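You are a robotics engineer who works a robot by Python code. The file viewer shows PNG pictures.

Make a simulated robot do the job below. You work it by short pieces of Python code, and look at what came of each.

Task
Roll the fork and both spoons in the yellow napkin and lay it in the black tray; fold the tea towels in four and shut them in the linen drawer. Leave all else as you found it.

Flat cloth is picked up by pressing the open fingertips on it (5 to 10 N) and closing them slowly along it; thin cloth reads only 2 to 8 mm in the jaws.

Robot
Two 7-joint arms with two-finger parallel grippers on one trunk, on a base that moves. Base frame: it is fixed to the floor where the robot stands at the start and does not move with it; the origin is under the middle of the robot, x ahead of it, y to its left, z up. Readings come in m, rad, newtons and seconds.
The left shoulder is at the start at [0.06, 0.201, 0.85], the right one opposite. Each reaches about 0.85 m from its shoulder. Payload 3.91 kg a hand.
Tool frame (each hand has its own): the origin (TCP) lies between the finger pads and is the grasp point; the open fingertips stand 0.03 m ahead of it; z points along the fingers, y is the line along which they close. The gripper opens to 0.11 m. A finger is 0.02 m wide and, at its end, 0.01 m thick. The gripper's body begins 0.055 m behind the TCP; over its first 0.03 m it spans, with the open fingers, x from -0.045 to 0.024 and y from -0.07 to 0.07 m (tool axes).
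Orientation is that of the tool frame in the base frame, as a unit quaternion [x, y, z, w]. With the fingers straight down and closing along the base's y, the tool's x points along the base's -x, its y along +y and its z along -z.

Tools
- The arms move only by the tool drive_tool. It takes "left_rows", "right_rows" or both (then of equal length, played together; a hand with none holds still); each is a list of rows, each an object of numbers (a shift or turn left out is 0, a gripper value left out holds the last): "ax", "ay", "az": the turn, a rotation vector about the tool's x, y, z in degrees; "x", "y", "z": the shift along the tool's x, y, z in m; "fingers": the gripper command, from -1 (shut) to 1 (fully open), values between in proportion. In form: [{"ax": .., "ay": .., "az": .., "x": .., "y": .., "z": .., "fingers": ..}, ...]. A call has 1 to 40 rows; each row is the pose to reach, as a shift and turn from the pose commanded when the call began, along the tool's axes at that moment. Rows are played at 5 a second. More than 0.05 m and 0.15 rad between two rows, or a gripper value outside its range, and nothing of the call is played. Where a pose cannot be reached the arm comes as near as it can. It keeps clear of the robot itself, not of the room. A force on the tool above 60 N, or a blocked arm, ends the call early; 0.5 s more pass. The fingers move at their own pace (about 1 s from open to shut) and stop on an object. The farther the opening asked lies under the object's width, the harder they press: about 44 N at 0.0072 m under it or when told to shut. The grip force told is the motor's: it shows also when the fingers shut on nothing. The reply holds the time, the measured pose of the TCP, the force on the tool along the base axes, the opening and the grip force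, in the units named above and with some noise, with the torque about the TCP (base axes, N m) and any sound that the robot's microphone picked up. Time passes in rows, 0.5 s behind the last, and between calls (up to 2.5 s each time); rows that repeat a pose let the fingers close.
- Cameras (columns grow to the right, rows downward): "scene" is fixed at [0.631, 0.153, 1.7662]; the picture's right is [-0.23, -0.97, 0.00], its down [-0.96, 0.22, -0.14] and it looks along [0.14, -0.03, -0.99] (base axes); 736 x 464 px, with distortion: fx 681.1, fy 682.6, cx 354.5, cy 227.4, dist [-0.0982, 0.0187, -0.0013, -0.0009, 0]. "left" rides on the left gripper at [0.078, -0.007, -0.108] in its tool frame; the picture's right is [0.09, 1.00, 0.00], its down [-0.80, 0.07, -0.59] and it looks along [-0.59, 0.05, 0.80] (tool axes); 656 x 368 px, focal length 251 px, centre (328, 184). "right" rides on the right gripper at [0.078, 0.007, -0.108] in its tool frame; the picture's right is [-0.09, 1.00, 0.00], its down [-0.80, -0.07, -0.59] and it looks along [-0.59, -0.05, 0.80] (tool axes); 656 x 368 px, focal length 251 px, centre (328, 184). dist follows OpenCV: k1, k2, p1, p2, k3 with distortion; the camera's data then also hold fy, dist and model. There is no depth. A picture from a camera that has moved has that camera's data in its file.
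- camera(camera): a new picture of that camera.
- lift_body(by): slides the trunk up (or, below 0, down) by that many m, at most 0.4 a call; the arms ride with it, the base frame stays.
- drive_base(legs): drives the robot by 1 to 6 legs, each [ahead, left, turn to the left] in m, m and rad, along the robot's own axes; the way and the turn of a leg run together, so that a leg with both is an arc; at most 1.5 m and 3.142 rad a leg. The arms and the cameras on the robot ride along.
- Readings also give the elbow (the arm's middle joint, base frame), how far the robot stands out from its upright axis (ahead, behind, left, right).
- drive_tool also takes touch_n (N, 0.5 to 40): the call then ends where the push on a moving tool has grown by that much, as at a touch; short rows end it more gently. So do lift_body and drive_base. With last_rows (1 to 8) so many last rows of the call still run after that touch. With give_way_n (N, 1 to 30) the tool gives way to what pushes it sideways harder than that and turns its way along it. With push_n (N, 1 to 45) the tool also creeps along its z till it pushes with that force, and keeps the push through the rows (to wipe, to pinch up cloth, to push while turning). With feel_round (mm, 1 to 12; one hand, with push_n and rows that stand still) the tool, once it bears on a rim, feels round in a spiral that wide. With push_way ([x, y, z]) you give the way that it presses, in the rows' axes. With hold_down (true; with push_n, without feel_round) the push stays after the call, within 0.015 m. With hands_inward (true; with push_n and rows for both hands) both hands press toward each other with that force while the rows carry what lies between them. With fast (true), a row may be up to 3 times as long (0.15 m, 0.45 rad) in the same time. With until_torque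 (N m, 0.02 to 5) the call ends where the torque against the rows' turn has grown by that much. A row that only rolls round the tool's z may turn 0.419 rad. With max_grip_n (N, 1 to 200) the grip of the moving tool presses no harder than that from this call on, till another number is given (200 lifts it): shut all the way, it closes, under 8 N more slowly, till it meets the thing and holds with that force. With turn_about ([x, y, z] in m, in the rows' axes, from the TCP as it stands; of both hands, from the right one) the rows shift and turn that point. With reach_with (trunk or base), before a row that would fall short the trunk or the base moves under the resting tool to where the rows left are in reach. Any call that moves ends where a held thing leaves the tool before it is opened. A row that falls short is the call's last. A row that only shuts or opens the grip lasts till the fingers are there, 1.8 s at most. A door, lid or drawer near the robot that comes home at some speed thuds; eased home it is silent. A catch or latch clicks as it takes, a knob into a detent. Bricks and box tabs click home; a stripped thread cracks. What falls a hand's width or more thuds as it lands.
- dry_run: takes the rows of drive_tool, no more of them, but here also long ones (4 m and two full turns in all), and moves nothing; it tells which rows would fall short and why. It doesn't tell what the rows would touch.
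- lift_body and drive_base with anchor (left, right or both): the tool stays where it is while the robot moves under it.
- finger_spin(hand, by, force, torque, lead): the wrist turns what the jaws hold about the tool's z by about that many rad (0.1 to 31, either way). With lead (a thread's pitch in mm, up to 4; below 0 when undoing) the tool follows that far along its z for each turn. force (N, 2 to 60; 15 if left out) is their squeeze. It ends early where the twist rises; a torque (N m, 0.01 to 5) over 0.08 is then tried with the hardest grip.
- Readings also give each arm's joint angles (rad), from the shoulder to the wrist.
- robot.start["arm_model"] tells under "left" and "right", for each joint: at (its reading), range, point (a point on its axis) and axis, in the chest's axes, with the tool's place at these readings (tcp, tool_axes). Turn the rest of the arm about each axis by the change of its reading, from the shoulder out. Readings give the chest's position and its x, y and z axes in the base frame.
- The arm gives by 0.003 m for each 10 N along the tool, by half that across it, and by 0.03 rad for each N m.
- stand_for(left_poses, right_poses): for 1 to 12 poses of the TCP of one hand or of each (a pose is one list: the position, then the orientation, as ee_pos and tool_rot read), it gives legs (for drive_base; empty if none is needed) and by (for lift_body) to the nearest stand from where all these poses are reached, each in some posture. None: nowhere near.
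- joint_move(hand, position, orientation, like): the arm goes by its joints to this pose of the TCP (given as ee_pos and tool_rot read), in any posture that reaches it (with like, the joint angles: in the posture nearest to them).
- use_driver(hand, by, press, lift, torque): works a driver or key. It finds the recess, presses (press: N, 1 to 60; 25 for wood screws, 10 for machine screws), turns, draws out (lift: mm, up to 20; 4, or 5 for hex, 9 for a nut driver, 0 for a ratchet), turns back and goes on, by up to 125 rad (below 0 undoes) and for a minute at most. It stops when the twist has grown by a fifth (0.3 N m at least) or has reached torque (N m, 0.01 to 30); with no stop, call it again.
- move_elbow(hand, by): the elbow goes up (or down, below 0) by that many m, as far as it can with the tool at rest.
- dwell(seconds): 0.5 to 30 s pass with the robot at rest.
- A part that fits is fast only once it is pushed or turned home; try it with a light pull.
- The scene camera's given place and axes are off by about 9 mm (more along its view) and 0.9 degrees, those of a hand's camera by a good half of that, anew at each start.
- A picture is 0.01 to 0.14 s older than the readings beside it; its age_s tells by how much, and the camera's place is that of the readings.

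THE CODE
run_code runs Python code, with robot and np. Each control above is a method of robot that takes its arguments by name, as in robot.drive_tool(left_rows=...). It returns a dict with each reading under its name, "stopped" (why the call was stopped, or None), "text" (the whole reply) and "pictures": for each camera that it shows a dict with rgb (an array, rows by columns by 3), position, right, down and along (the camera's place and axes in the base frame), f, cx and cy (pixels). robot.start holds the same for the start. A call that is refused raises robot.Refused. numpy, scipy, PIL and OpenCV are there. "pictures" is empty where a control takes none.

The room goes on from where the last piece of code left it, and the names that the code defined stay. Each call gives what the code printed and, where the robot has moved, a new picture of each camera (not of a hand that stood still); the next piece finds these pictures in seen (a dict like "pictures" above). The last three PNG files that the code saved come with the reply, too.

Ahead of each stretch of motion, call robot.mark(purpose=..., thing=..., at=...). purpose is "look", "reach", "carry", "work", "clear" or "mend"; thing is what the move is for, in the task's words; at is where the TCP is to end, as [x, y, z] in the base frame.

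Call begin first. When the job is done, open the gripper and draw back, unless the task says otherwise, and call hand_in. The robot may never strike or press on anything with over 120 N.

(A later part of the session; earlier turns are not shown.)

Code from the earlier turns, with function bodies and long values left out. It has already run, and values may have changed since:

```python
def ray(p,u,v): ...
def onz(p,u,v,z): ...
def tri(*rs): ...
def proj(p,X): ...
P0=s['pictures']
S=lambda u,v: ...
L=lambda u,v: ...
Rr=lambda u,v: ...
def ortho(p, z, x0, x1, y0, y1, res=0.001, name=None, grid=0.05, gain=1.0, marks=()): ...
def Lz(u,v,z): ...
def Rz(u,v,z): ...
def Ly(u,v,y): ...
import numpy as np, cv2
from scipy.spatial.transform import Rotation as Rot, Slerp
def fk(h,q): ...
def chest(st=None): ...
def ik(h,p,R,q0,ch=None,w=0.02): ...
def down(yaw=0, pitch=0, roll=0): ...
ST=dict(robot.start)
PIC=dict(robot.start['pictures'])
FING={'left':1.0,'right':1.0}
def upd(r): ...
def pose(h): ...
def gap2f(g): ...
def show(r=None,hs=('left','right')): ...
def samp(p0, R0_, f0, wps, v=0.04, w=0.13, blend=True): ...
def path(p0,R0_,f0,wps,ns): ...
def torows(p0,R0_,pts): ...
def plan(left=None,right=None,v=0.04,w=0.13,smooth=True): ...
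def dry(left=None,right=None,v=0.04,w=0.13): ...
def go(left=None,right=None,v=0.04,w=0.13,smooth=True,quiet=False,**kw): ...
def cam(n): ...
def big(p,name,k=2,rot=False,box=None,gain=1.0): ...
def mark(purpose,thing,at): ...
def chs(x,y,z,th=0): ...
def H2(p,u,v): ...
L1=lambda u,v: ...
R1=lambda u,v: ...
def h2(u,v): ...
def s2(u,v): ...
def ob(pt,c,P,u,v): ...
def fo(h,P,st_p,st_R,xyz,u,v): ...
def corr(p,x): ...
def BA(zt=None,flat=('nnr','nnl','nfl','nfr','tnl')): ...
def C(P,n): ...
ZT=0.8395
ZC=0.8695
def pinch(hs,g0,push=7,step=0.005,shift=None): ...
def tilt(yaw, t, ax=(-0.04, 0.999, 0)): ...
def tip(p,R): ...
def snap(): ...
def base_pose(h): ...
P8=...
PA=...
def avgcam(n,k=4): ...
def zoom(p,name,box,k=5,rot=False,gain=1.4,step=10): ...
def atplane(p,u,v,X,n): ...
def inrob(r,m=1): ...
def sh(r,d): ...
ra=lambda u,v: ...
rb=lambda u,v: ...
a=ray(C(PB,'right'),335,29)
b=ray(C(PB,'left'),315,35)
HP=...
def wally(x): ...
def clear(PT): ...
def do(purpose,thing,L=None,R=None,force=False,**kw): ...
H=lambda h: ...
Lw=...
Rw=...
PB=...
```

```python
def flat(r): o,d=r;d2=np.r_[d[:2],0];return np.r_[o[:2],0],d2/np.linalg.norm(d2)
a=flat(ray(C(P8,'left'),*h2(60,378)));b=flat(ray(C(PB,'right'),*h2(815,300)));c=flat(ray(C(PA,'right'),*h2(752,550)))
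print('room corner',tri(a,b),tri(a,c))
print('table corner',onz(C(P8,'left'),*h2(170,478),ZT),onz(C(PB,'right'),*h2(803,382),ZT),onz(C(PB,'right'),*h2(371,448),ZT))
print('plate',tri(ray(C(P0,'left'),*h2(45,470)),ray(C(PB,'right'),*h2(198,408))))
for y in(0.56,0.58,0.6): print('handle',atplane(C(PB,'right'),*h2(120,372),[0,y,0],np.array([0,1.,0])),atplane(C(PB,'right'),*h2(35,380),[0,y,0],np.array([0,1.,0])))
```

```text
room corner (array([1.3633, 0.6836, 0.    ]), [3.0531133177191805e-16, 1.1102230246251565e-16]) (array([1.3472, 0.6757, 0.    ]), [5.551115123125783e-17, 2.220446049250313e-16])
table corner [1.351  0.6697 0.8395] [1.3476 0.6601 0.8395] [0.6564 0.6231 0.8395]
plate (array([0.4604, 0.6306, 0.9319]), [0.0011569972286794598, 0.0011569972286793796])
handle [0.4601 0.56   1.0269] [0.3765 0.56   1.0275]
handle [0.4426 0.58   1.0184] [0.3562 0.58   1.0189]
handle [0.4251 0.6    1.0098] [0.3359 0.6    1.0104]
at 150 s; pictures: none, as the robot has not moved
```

```python
def wally(x): return 0.637+0.062*(x-0.656)
HP[1]=((0,0,-0.205),0.055)
Lw=[([0.91,0.515,H(0.34)],down(-28,20),-1),([0.84,0.53,H(0.30)],down(-15,16),-1),([0.94,0.54,H(0.17)],down(-15,15),-1),([1.06,0.55,H(0.03)],down(-15,15),-1)]
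Rw=[([0.89,0.095,H(0.35)],down(85,25),-1),([0.80,0.125,H(0.31)],down(85,22),-1),([0.90,0.14,H(0.19)],down(85,20),-1),([1.01,0.15,H(0.07)],down(85,20),-1)]
if do('work','red tea towel',Lw,Rw,v=0.03):
    PB=snap()
    ortho(C(PB,'scene'),ZT+.003,0.68,1.2,0.05,0.65,res=0.0006,name='o.png',gain=1.6,grid=0.05);
```

```text
21 rows, clearance {'left': (np.float64(0.012), np.float64(0.104)), 'right': (np.float64(0.474), np.float64(0.14))}
stopped: None | t 154.8
   left joints allow a turn about the tool's z of: [2.618, -4.189] / right joints allow a turn about the tool's z of: [4.887, -2.443]
left p [1.0603, 0.5495, 0.8996] z [ 0.25 -0.07 -0.96] y [ 0.26  0.96 -0.  ] F [-0.1, -0.5, -0.5] gap 0.002 g 25.5 elb [0.781, 0.455, 1.288]
right p [1.0093, 0.1511, 0.9395] z [ 0.02  0.34 -0.94] y [-1.    0.08  0.01] F [-0.7, 0.1, -1.1] gap 0.002 g 44.1 elb [0.77, 0.056, 1.342]
at 155 s; pictures: scene, right, left, o.png
```

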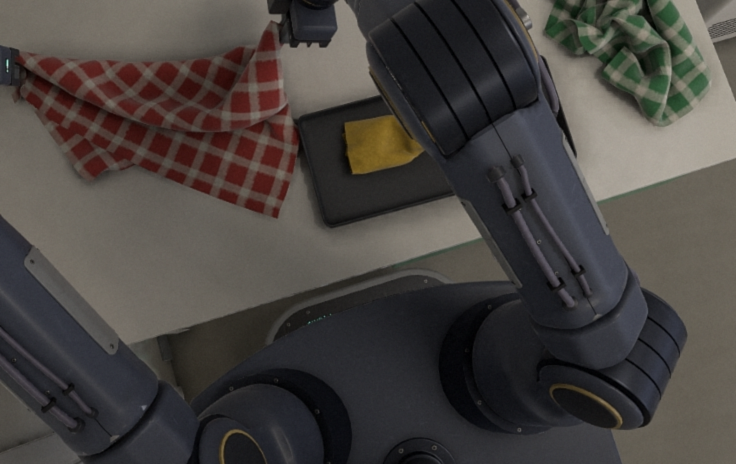

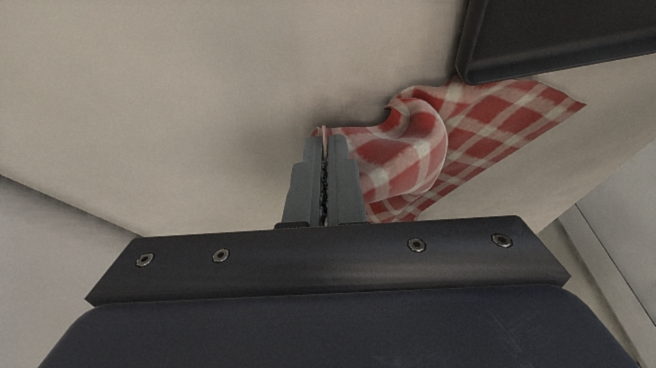

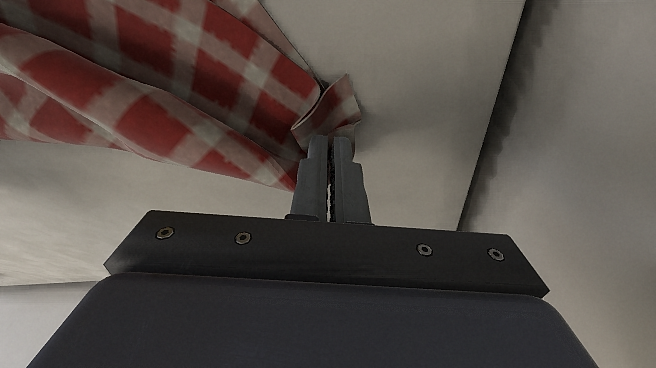

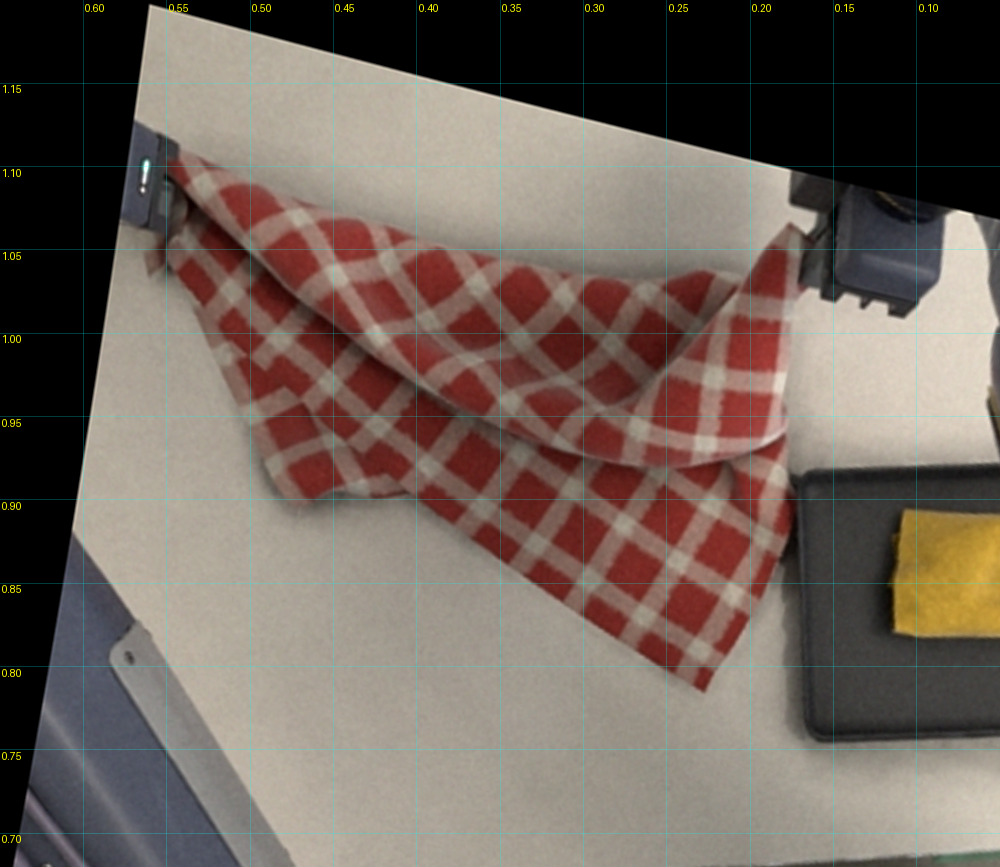

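```python
pl,RL=pose('left');g=gap2f(0.028)
B_=np.array([0.784,0.227,0]);e1=np.array([0.55,0.835,0]);e2=np.array([0.87,-0.49,0])
T=B_+0.023*e1+0.016*e2
Lw=[(None,None,gap2f(0.025),2),(pl+[-0.01,0,0.05],None,g,2),([0.92,0.36,0.98],down(-28,5),g),(T+[0,0,0.93],down(-33),g)]
if do('reach','red tea towel',Lw):
    PB=snap()
    ortho(C(PB,'left'),ZT+.001,0.74,0.90,0.15,0.33,res=0.00025,name='o.png',gain=1.6,grid=0.02,marks=[T]);
```

```text
15 rows, clearance {'left': (np.float64(0.029), np.float64(0.104))}
stopped: None | t 159.0
   left joints allow a turn about the tool's z of: [3.665, -3.491]
left p [0.8117, 0.2369, 0.9289] z [-0.    0.01 -1.  ] y [0.54 0.84 0.  ] F [-0.2, -0.3, -0.3] gap 0.028 g 0.0 elb [0.678, 0.266, 1.416]
at 159 s; pictures: scene, left, o.png
```

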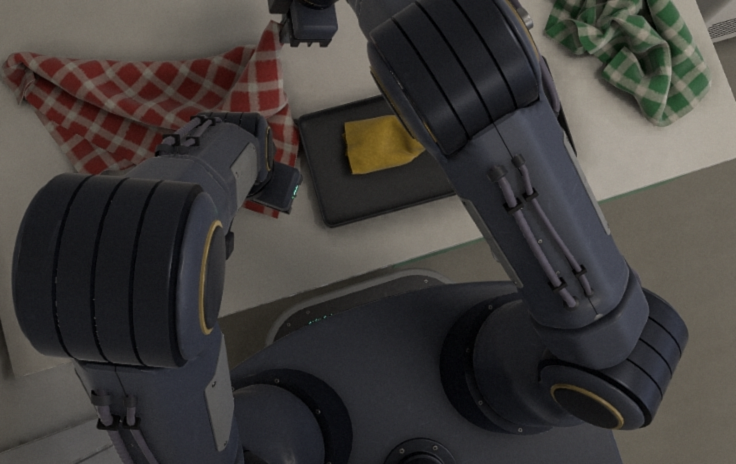

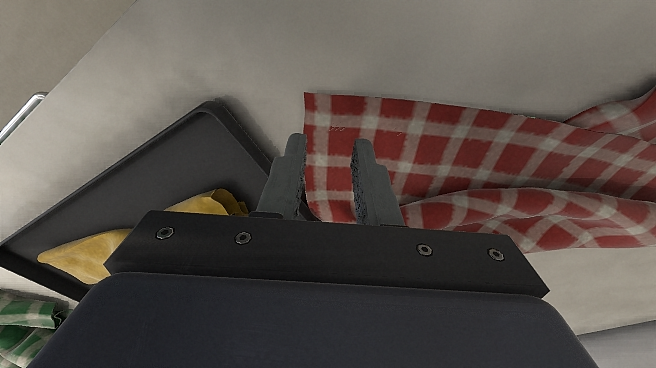

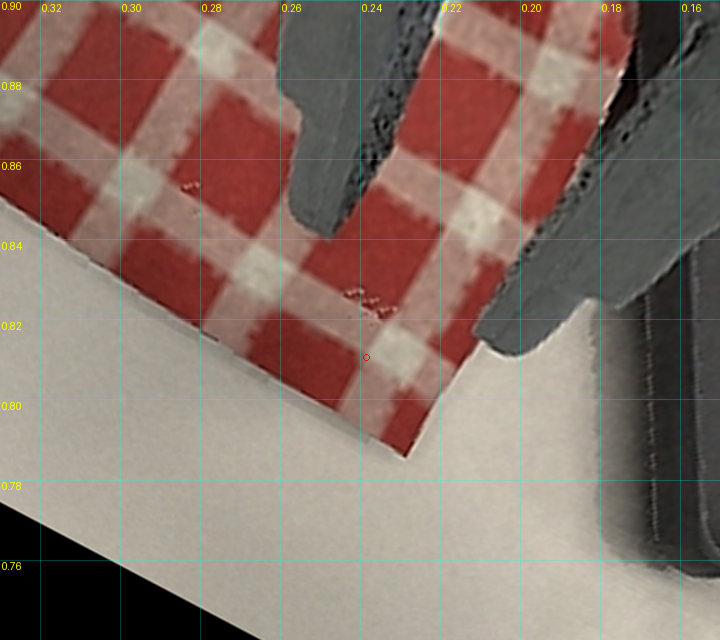

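```python
g=gap2f(0.028)
if do('reach','red tea towel',[([0.8112,0.2402,0.885],None,g,2),([0.8112,0.2402,0.873],None,g,2)]):
    r=pinch(('left',),0.028,push=7)
    if ST['left_finger_gap']>0.001:
        Lw=[([0.82,0.27,H(0.10)],down(-42),-1),([0.84,0.42,H(0.30)],down(-70,5),-1),([0.80,0.505,H(0.47)],down(-86,5),-1)]
        Rw=[([1.0,0.15,H(0.14)],down(88,18),-1),([0.94,0.21,H(0.31)],down(92,15),-1),([0.815,0.255,H(0.47)],down(94,12),-1)]
        if do('work','red tea towel',Lw,Rw,v=0.035):
            PB=snap()
```

```text
4 rows, clearance {'left': (np.float64(0.333), np.float64(0.086))}
stopped: None | t 160.1
   left joints allow a turn about the tool's z of: [3.84, -2.094]
left p [0.8124, 0.2409, 0.8728] z [-0.    0.01 -1.  ] y [0.54 0.84 0.  ] F [-0.3, -0.2, -0.3] gap 0.028 g 0.1 elb [0.726, 0.256, 1.379]
stopped: None | t 168.7
   left joints allow a turn about the tool's z of: [3.84, -2.094]
left p [0.8123, 0.2405, 0.8715] z [ 0.    0.01 -1.  ] y [0.54 0.84 0.01] F [-0.9, -0.4, 7.6] gap 0.0 g 15.0 elb [0.727, 0.254, 1.378]
at 169 s; pictures: scene, left
```

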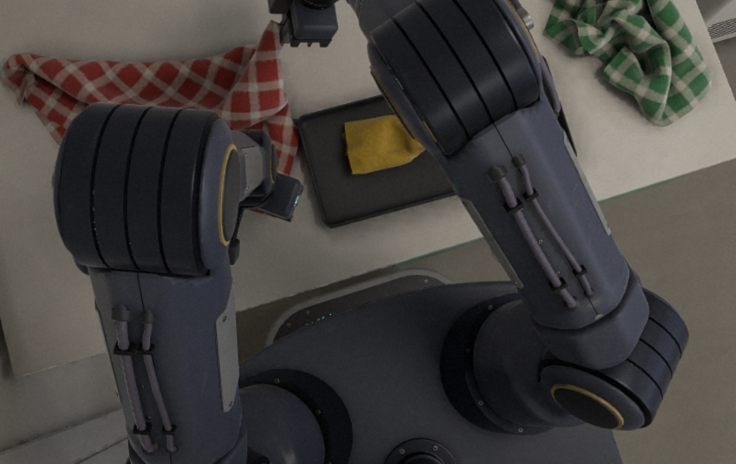

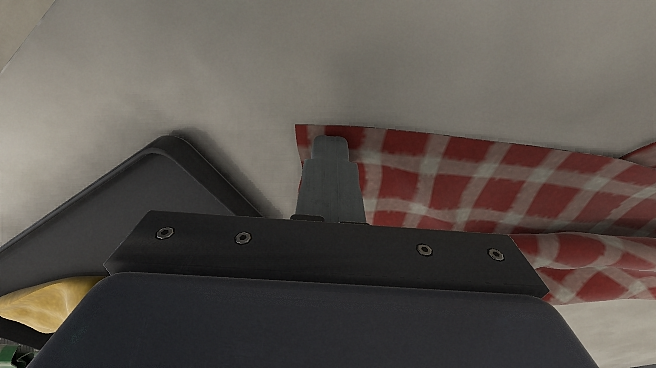

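```python
p=cam('left')
ortho(C(PIC,'left'),ZT+.001,0.74,0.90,0.15,0.33,res=0.00025,name='o.png',gain=1.8,grid=0.02,marks=[T]);
print(r['text'])
```

```text
clock: 168.7
left_ee_pos: [0.8123, 0.2405, 0.8715]
left_tool_rot: [0.284, 0.959, 0.004, -0.001]
left_ft_force: [-0.9, -0.4, 7.6]
left_mean force: [-0.3, -0.25, 6.87]
left_wrist_torque: [0.03, 0.0, -0.01]
left_finger_gap: 0.0
left_grasp_force: 15.0
left_joint angles: [-0.684, 0.937, -0.45, 2.117, 0.098, 0.276, -0.367]
left_elbow: [0.727, 0.254, 1.378]
right_ee_pos: [1.009, 0.1502, 0.9398]
right_tool_rot: [-0.667, 0.724, 0.12, 0.125]
right_ft_force: [-1.0, 0.1, -1.4]
right_mean force: [-0.91, 0.07, -1.23]
right_wrist_torque: [0.04, -0.15, -0.09]
right_finger_gap: 0.002
right_grasp_force: 43.8
right_joint angles: [-0.627, 1.075, -0.658, 1.449, 0.78, 0.838, -1.703]
right_elbow: [0.771, 0.056, 1.341]
left joints allow a turn about the tool's z of: [3.84, -2.094]
trunk travel left (down, up): [-0.574, 0.016]
robot x, y, heading: [0.4611, 0.1254, 0.076]
stands out: [0.6, 0.29, 0.3, 0.3]
chest position: [0.4664, 0.1263, 1.1304]
chest axes: [[0.9972, 0.0744, -0.0019], [-0.0744, 0.9972, 0.0], [0.0018, 0.0001, 1.0]]
at 169 s; pictures: o.png
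```

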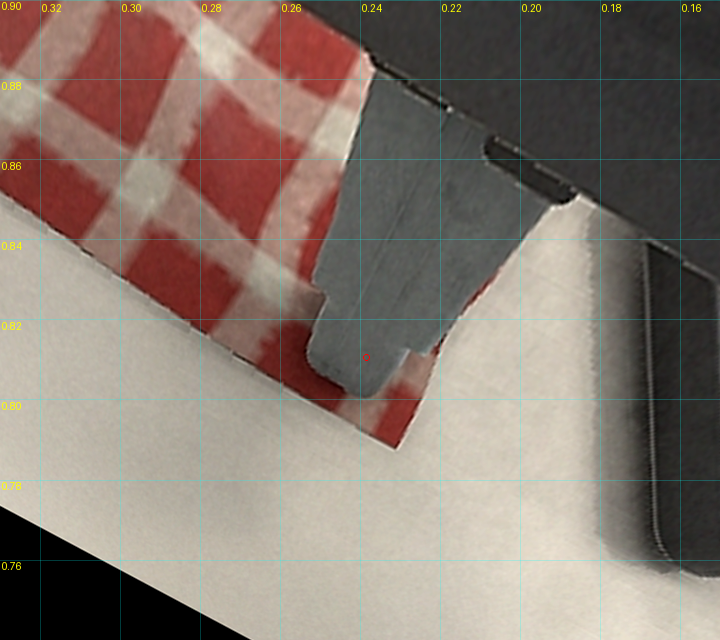

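```python
def pinch(hs,g0,push=9,step=0.004,hold=5):
    n=int(np.ceil((g0-0.010)/step))
    rows=[dict(fingers=gap2f(g0))]*hold+[dict(fingers=gap2f(g0-(g0-0.010)*i/n)) for i in range(1,n+1)]+[dict(fingers=-1.)]*3
    r=upd(robot.drive_tool(**{h+'_rows':[dict(x) for x in rows] for h in hs},push_n=push,max_grip_n=200))
    for h in hs: FING[h]=-1.
    show(r,hs);return r
B_=np.array([0.7875,0.231,0]);g=gap2f(0.05)
T=B_+0.035*e1+0.017*e2
if do('mend','red tea towel',[([0.8123,0.2405,0.882],None,-1,1),(T+[0,0,0.882],down(-33),g,3),(T+[0,0,0.8718],down(-33),g,2)]):
    r=pinch(('left',),0.05)
    p=cam('left');big(p,'l.png',4,True,box=(220,60,440,230),gain=1.5)
```

```text
6 rows, clearance {'left': (np.float64(0.321), np.float64(0.085))}
stopped: None | t 170.4
   left joints allow a turn about the tool's z of: [3.665, -2.269]
left p [0.821, 0.2521, 0.8726] z [-0. -0. -1.] y [ 0.54  0.84 -0.  ] F [0.0, -0.3, -0.5] gap 0.0505 g 0.1 elb [0.731, 0.269, 1.377]
stopped: None | t 179.2
   left joints allow a turn about the tool's z of: [3.665, -2.269]
left p [0.8211, 0.2516, 0.8715] z [-0. -0. -1.] y [ 0.55  0.84 -0.  ] F [-1.3, -0.6, 6.7] gap 0.0027 g 12.3 elb [0.732, 0.268, 1.376]
at 179 s; pictures: scene, left, l.png
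```

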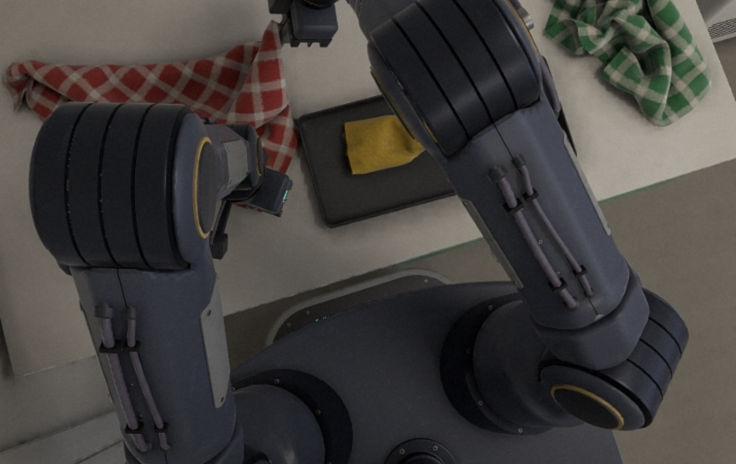

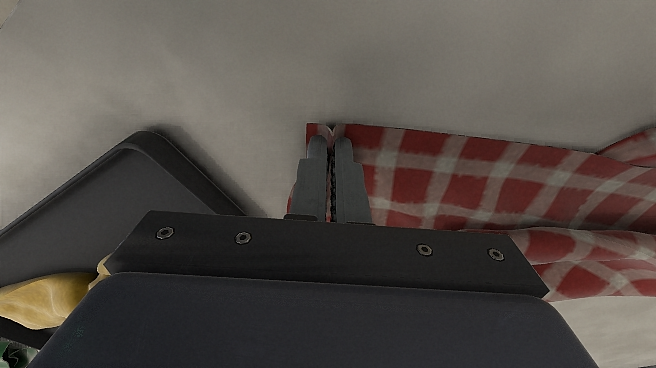

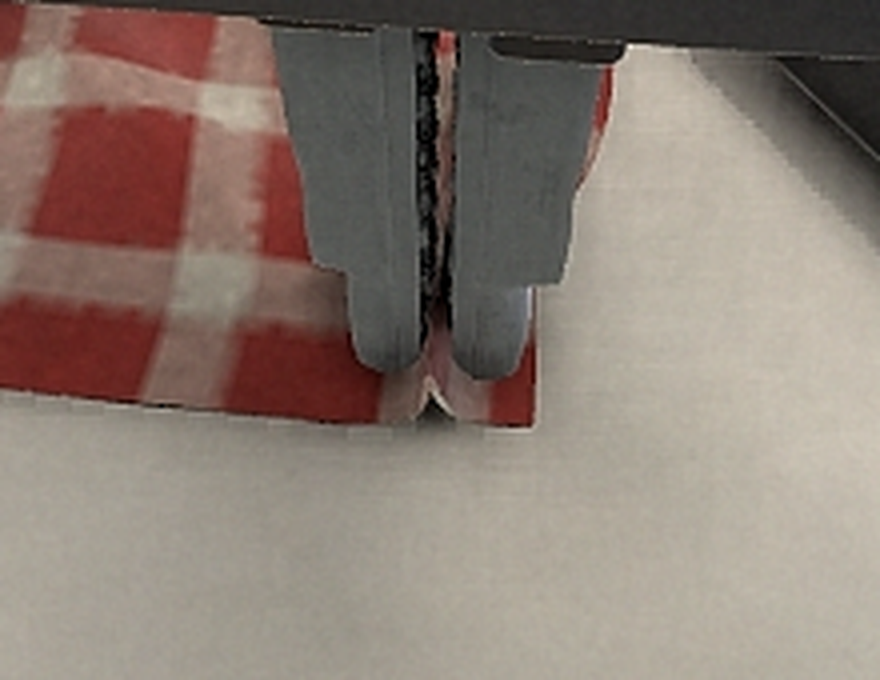

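```python
Lw=[([0.825,0.28,H(0.10)],down(-42),-1),([0.84,0.42,H(0.28)],down(-70,3),-1),([0.79,0.505,H(0.44)],down(-86,0),-1)]
Rw=[([1.0,0.15,H(0.14)],down(88,18),-1),([0.94,0.21,H(0.31)],down(92,18),-1),([0.805,0.25,H(0.475)],down(94,18),-1)]
if do('work','red tea towel',Lw,Rw,v=0.035):
    PB=snap()
    big(PB['right'],'r.png',2,True,gain=1.3);big(PB['left'],'l.png',2,True,gain=1.4)
```

```text
17 rows, clearance {'left': (np.float64(0.034), np.float64(0.116)), 'right': (np.float64(0.368), np.float64(0.164))}
stopped: None | t 183.7
   left joints allow a turn about the tool's z of: [1.222, -4.538] / right joints allow a turn about the tool's z of: [4.189, -2.269]
left p [0.7878, 0.5066, 1.3081] z [-0.   -0.01 -1.  ] y [ 1.    0.07 -0.  ] F [-0.4, -0.4, -0.6] gap 0.0027 g 11.8 elb [0.487, 0.453, 1.445]
right p [0.8035, 0.2506, 1.3437] z [-0.02  0.31 -0.95] y [-1.   -0.07 -0.  ] F [-0.8, 0.3, -1.6] gap 0.002 g 43.6 elb [0.564, 0.005, 1.459]
at 184 s; pictures: scene, right, left, r.png, l.png
```

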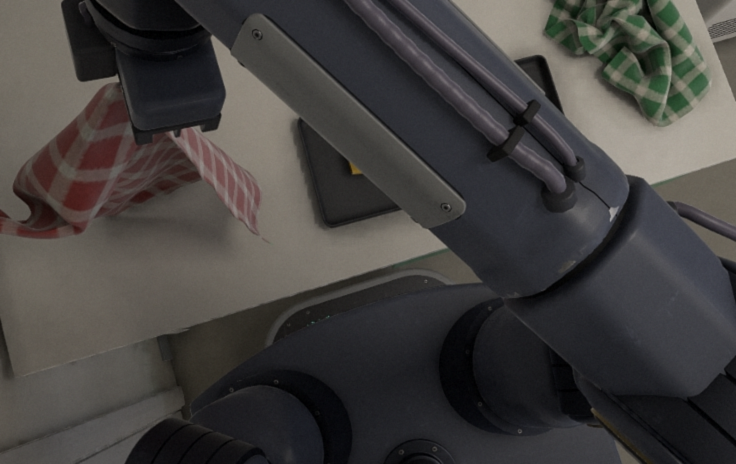

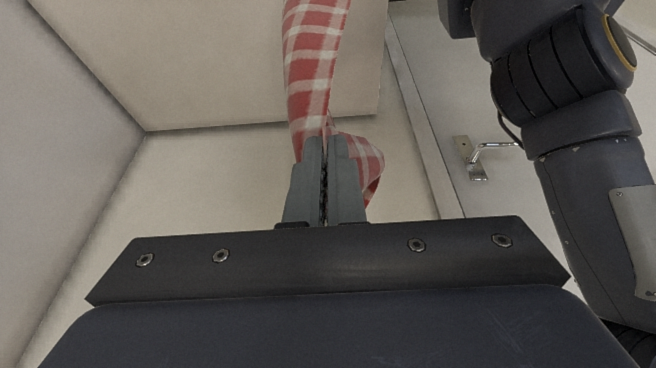

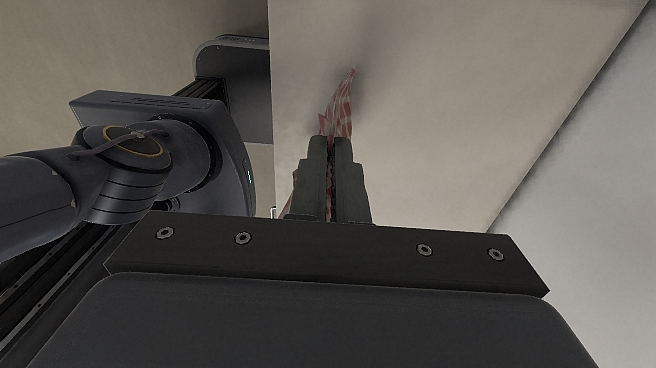

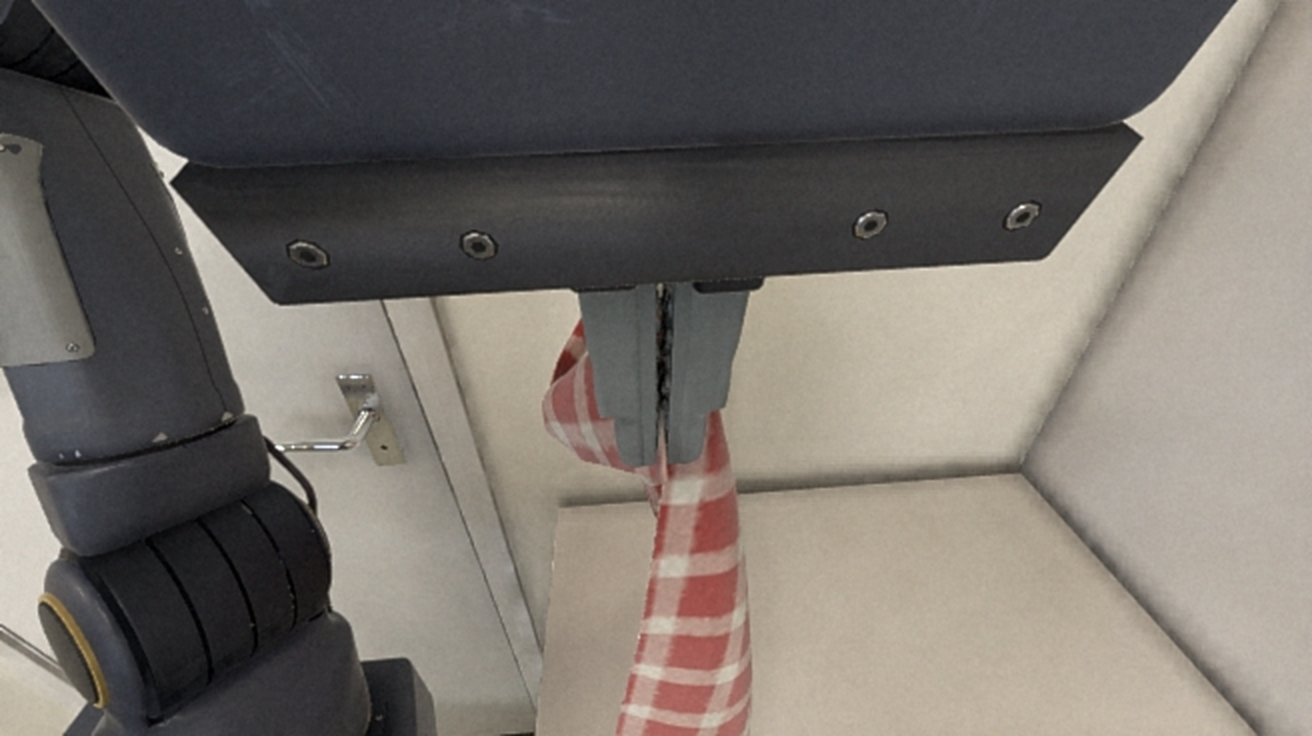

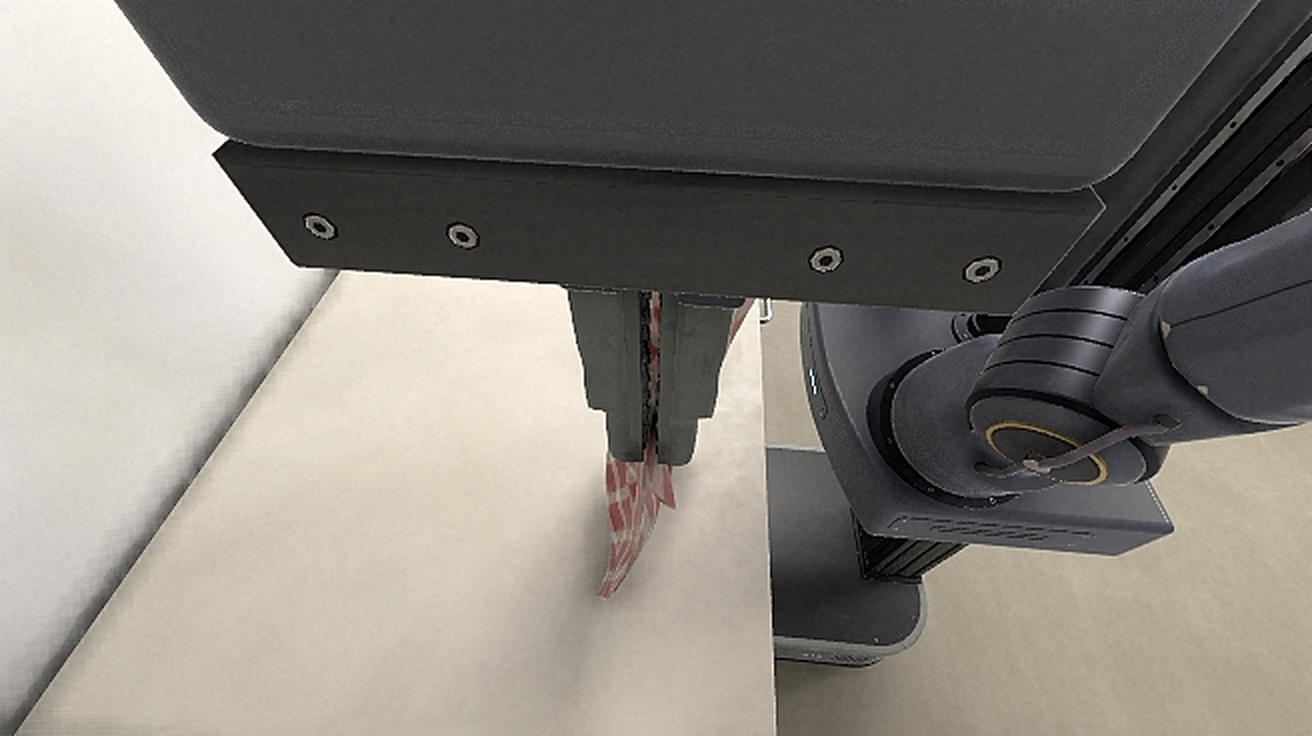

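```python
pr,RR=pose('right')
mark('work','red tea towel',pr+[0.003,-0.05,0])
r=go(None,[(pr+[0.004,-0.06,0],None,-1,12)],touch_n=1.5)
show(None,('left',));print(np.linalg.norm(pose('left')[0]-pose('right')[0]))
PB=snap()
```

```text
stopped: stopped in row 12 (right hand): the force on the tool changed by as much as was asked; the commanded pose now lies on the row's line, as far along as the tool got | t 187.7
   right joints allow a turn about the tool's z of: [4.363, -2.094] / stopped in row 12 (right hand): the force on the tool changed by as much as was asked; the commanded pose now lies on the row's line, as far along as the tool got
right p [0.8078, 0.1912, 1.3443] z [-0.02  0.31 -0.95] y [-1.   -0.07 -0.  ] F [-1.0, 1.7, -1.7] gap 0.002 g 43.9 elb [0.555, -0.039, 1.466]
left p [0.7879, 0.5059, 1.3084] z [ 0. -0. -1.] y [ 1.    0.07 -0.  ] F [0.0, -1.9, -0.5] gap 0.0027 g 12.3 elb [0.487, 0.454, 1.444]
0.3173655778435966
at 188 s; pictures: scene, right
```

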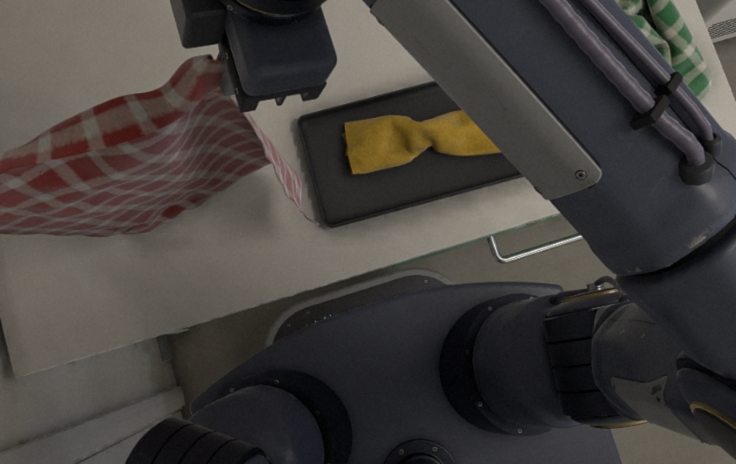

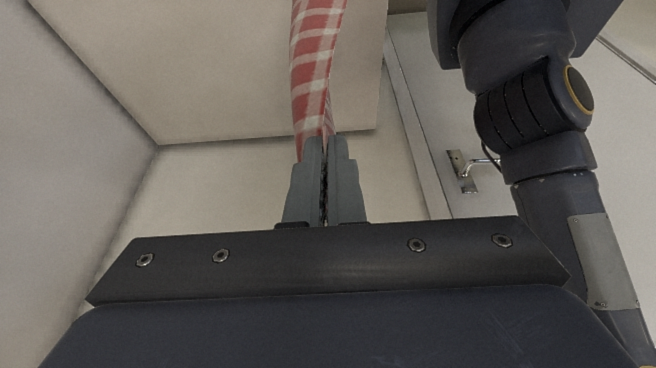

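```python
def two(pts,yl,w,dxr,dhr,RL,RR):
    # pts: (x of left tip, height of left tip); the hand line follows the table's edge
    Lw=[];Rw=[]
    for x,h in pts:
        y=yl+(x-0.75)*0.062
        Lw.append((tip([x,y,ZT+h],RL),RL,-1));Rw.append((tip([x+dxr,y-w,ZT+h+dhr],RR),RR,-1))
    return Lw,Rw
RL=down(-86,-14);RR=down(94,14)
Lw,Rw=two([(0.735,0.44),(0.70,0.40),(0.735,0.36),(0.83,0.29),(0.975,0.185)],0.535,0.303,0.02,0.035,RL,RR)
if do('work','red tea towel',Lw,Rw,v=0.025):
    PB=snap()
    ortho(C(PB,'scene'),ZT+.001,0.66,1.1,0.1,0.65,res=0.0006,name='o.png',gain=1.6,grid=0.05);
```

```text
22 rows, clearance {'left': (np.float64(0.034), np.float64(0.255)), 'right': (np.float64(0.386), np.float64(0.294))}
stopped: None | t 194.3
   left joints allow a turn about the tool's z of: [1.571, -5.411] / right joints allow a turn about the tool's z of: [4.538, -2.269]
left p [0.9764, 0.5425, 1.0545] z [-0.02  0.24 -0.97] y [ 1.    0.07 -0.  ] F [0.0, -2.2, 0.1] gap 0.0027 g 12.1 elb [0.712, 0.4001, 1.392]
right p [0.996, 0.2377, 1.088] z [-0.02  0.24 -0.97] y [-1.   -0.07  0.  ] F [-0.8, 2.4, -1.2] gap 0.002 g 44.1 elb [0.714, 0.087, 1.373]
at 195 s; pictures: scene, right, left, o.png
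```

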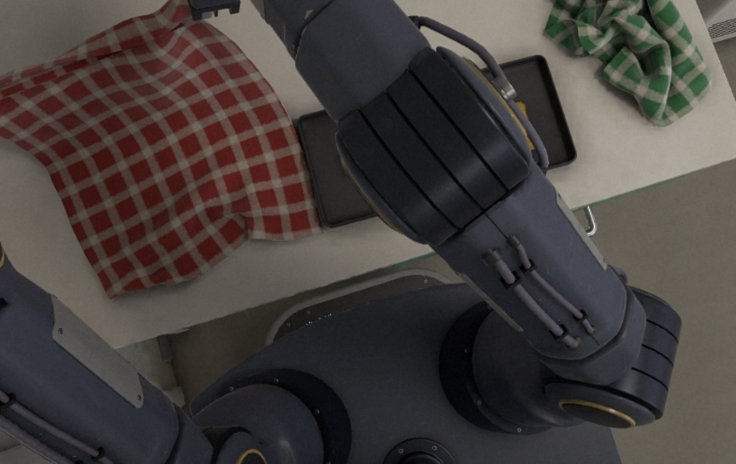

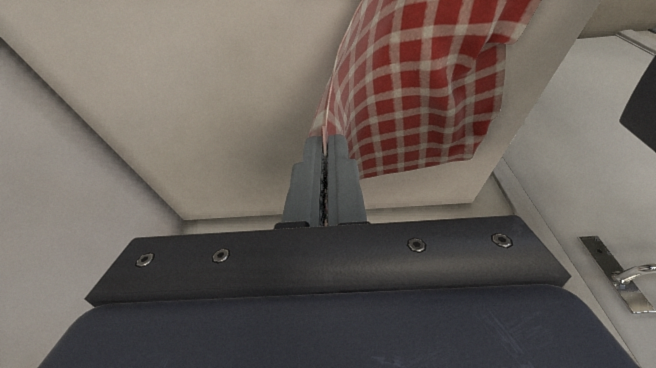

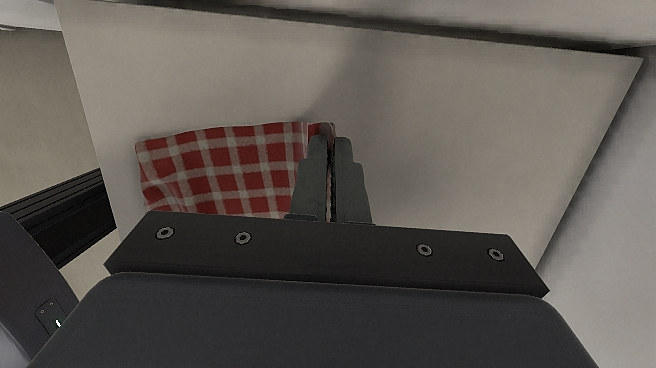

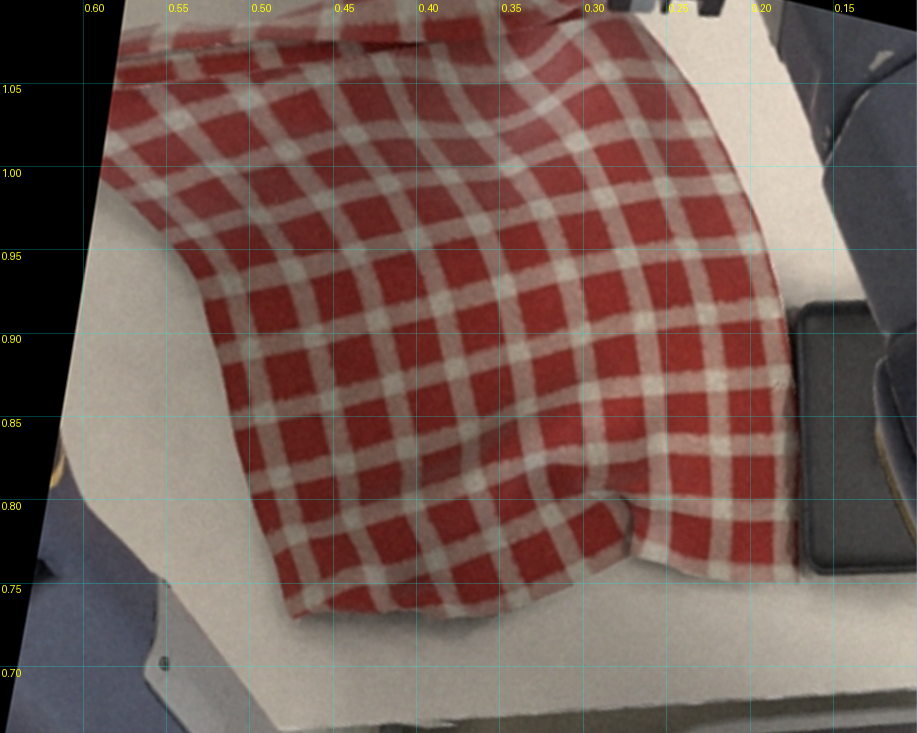

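```python
Lw,Rw=two([(1.06,0.16)],0.548,0.300,0.02,0.035,RL,RR)
if do('work','red tea towel',Lw,Rw,v=0.02):
    PB=snap()
    ortho(C(PB,'scene'),ZT+.001,0.70,1.14,0.1,0.65,res=0.0006,name='o.png',gain=1.6,grid=0.05);
    ortho(C(PB,'left'),ZT+.001,0.70,1.14,0.35,0.65,res=0.0006,name='ol.png',gain=1.6,grid=0.05);
```

```text
5 rows, clearance {'left': (np.float64(0.024), np.float64(0.23)), 'right': (np.float64(0.37), np.float64(0.269))}
stopped: None | t 196.2
   left joints allow a turn about the tool's z of: [1.396, -5.236] / right joints allow a turn about the tool's z of: [4.363, -1.745]
left p [1.0601, 0.5607, 1.0283] z [-0.02  0.24 -0.97] y [1.   0.07 0.  ] F [-0.2, -0.6, -0.4] gap 0.0027 g 12.0 elb [0.778, 0.411, 1.319]
right p [1.0802, 0.2597, 1.064] z [-0.02  0.24 -0.97] y [-1.   -0.07  0.  ] F [-0.9, 0.5, -1.3] gap 0.002 g 44.2 elb [0.792, 0.093, 1.284]
at 196 s; pictures: scene, right, left, o.png, ol.png
```

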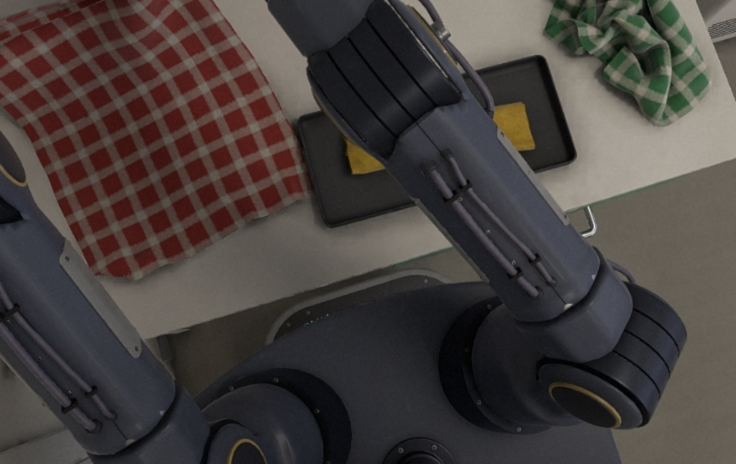

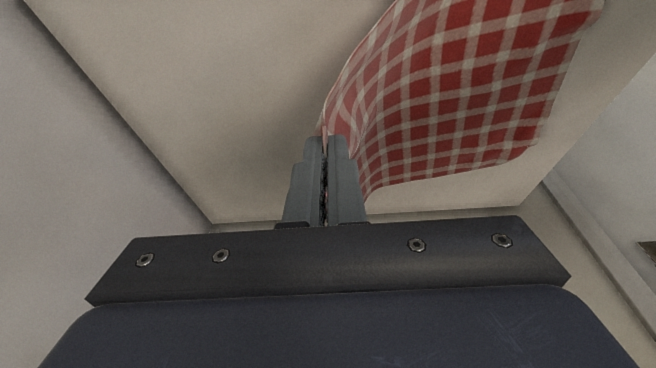

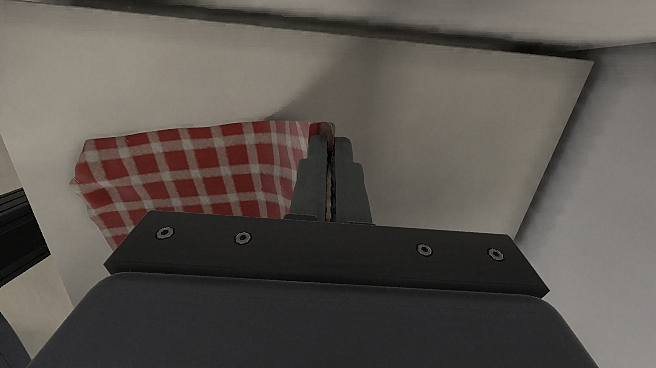

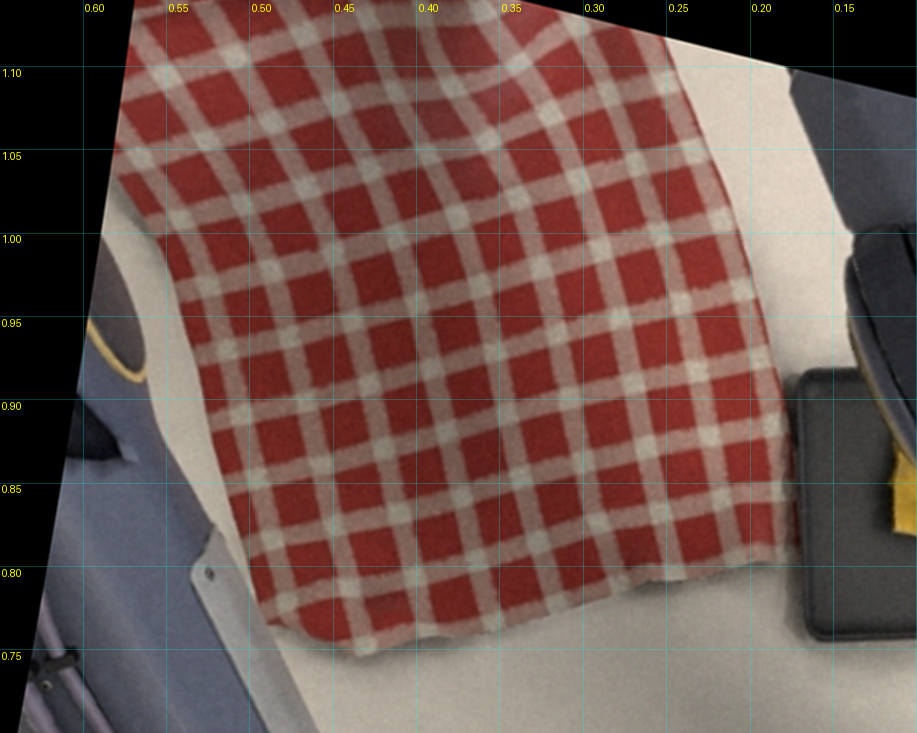

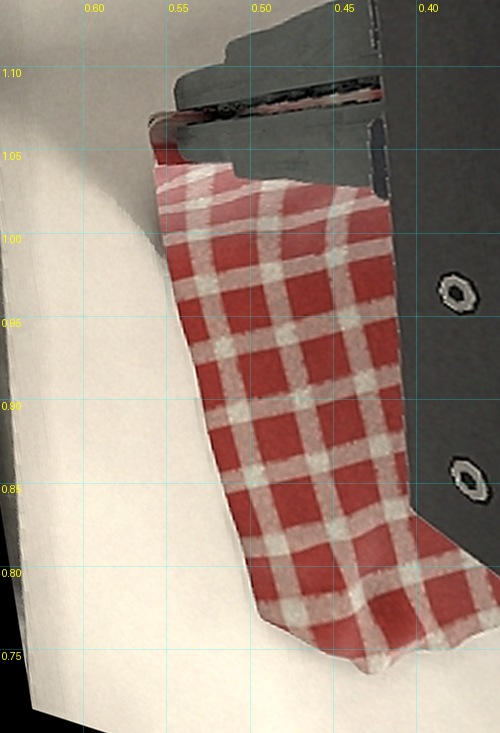

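```python
Lp=[(1.02,0.55,0.172),(0.95,0.53,0.17),(0.87,0.505,0.125),(0.812,0.488,0.058),(0.793,0.483,0.016)]
Rp=[(1.055,0.253,0.203),(0.99,0.234,0.2),(0.908,0.212,0.145),(0.842,0.197,0.066),(0.820,0.192,0.016)]
Lw=[];Rw=[]
for i,(a,b) in enumerate(zip(Lp,Rp)):
    t=(i+1)/5;RL=down(-86+8*t,-14+10*t);RR=tilt(94+8*t,12*t)@Rot.from_euler('y',-14+6*t,degrees=True).as_matrix()
    RR=Rot.from_euler('y',12*t,degrees=True).as_matrix()@down(94+8*t,14-6*t)
    Lw.append((tip(np.array(a)+[0,0,ZT],RL),RL,-1));Rw.append((tip(np.array(b)+[0,0,ZT],RR),RR,-1))
if do('work','red tea towel',Lw,Rw,v=0.025):
    PB=snap()
    ortho(C(PB,'scene'),ZT+.003,0.70,1.14,0.1,0.65,res=0.0006,name='o.png',gain=1.6,grid=0.05);
```

```text
17 rows, clearance {'left': (np.float64(0.029), np.float64(0.096)), 'right': (np.float64(0.375), np.float64(0.077))}
stopped: None | t 200.4
   left joints allow a turn about the tool's z of: [2.094, -4.712] / right joints allow a turn about the tool's z of: [5.061, -2.618]
left p [0.7939, 0.4793, 0.8854] z [-0.02  0.07 -1.  ] y [ 0.98  0.21 -0.  ] F [0.0, -0.2, 0.3] gap 0.0027 g 12.4 elb [0.708, 0.422, 1.388]
right p [0.8268, 0.1881, 0.8839] z [-0.23  0.14 -0.96] y [-0.96 -0.2   0.2 ] F [0.4, 1.7, 2.6] gap 0.002 g 44.2 elb [0.721, 0.11, 1.351]
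at 200 s; pictures: scene, right, left, o.png
```

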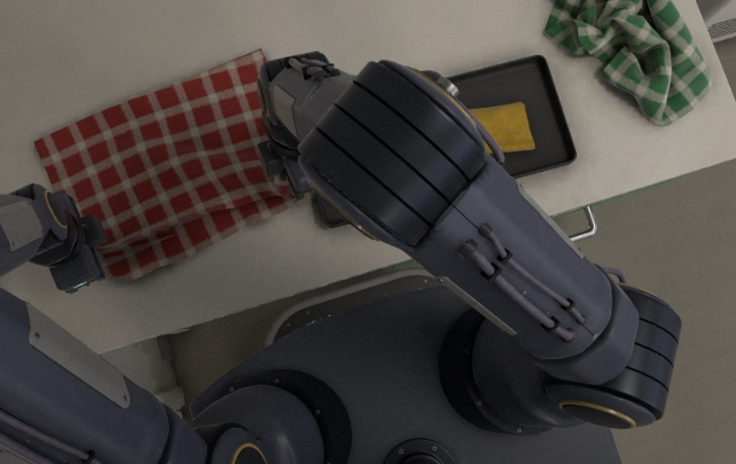

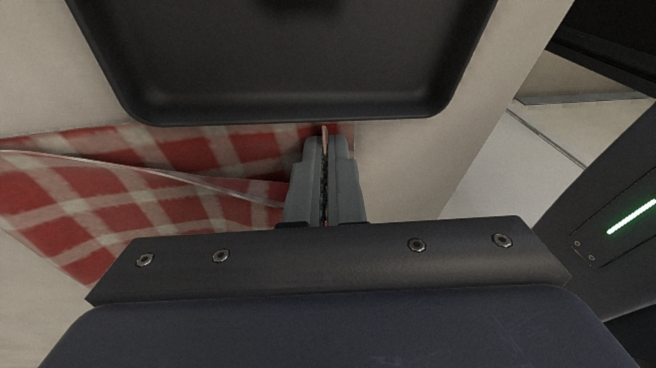

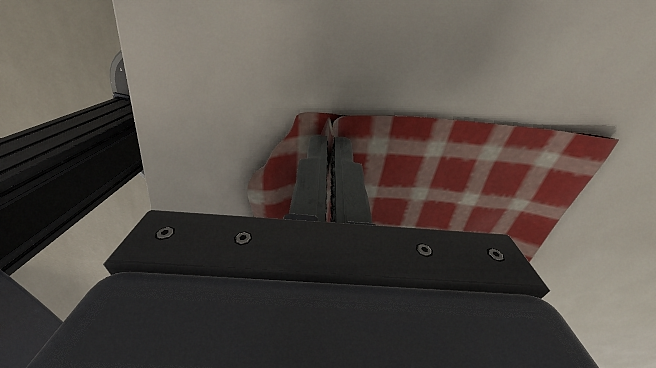

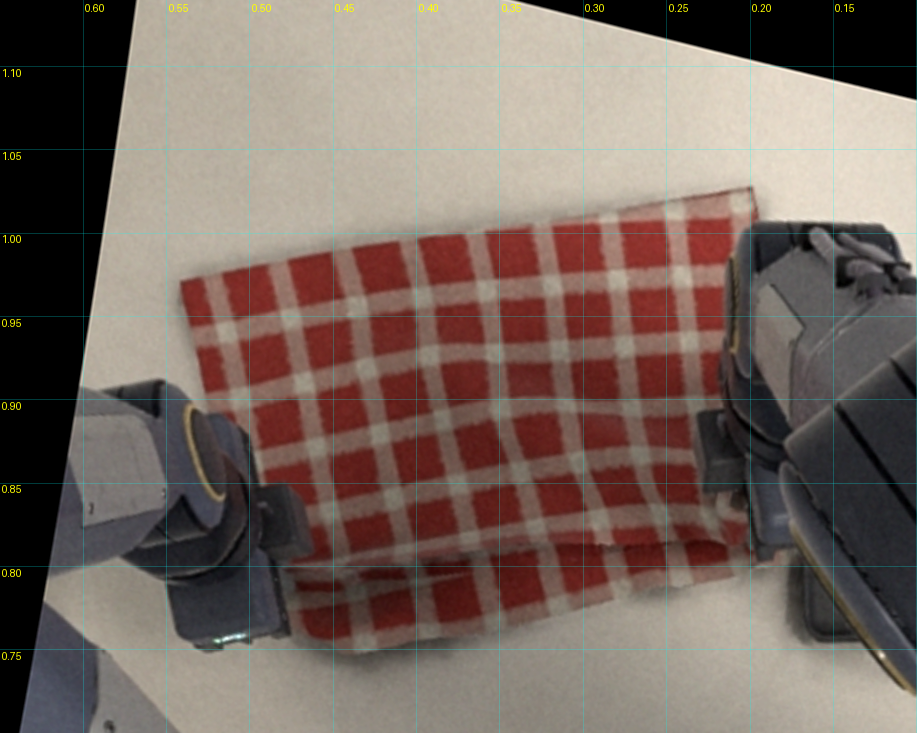

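```python
pl,RL=pose('left');pr,RR=pose('right');g=gap2f(0.03)
Lw=[(pl+[-0.008,0,0],None,g,2),(pl+[-0.02,-0.003,0.05],None,g,2),([0.76,0.47,1.02],down(-45),gap2f(0.05)),([0.74,0.46,1.06],down(-10),gap2f(0.05))]
Rw=[(pr+[-0.004,0.002,0.002],None,g,2),(pr+[-0.015,0.0,0.055],None,g,2),([0.82,0.05,1.02],down(60,10),gap2f(0.05)),([0.82,-0.12,1.06],down(15,15),gap2f(0.05))]
if do('clear','red tea towel',Lw,Rw):
    PB=snap()
    ortho(C(PB,'scene'),ZT+.003,0.70,1.14,0.1,0.65,res=0.0006,name='o.png',gain=1.6,grid=0.05);
    ortho(C(PB,'left'),ZT+.003,0.70,1.14,0.1,0.65,res=0.0006,name='ol.png',gain=1.6,grid=0.05);
    big(PB['right'],'r.png',2,True,gain=1.3)
```

```text
17 rows, clearance {'left': (np.float64(0.068), np.float64(0.095)), 'right': (np.float64(0.41), np.float64(0.078))}
stopped: None | t 204.9
   left joints allow a turn about the tool's z of: [3.665, -3.142] / right joints allow a turn about the tool's z of: [4.712, -2.793]
left p [0.7401, 0.4605, 1.0603] z [ 0.   -0.01 -1.  ] y [ 0.18  0.98 -0.01] F [-0.1, -0.4, -0.3] gap 0.0498 g 0.1 elb [0.481, 0.458, 1.443]
right p [0.8215, -0.1197, 1.0607] z [ 0.25  0.06 -0.97] y [-0.26  0.97 -0.  ] F [-0.1, -0.2, -0.7] gap 0.05 g 0.0 elb [0.565, -0.016, 1.463]
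at 205 s; pictures: scene, right, left, o.png, ol.png, r.png
```

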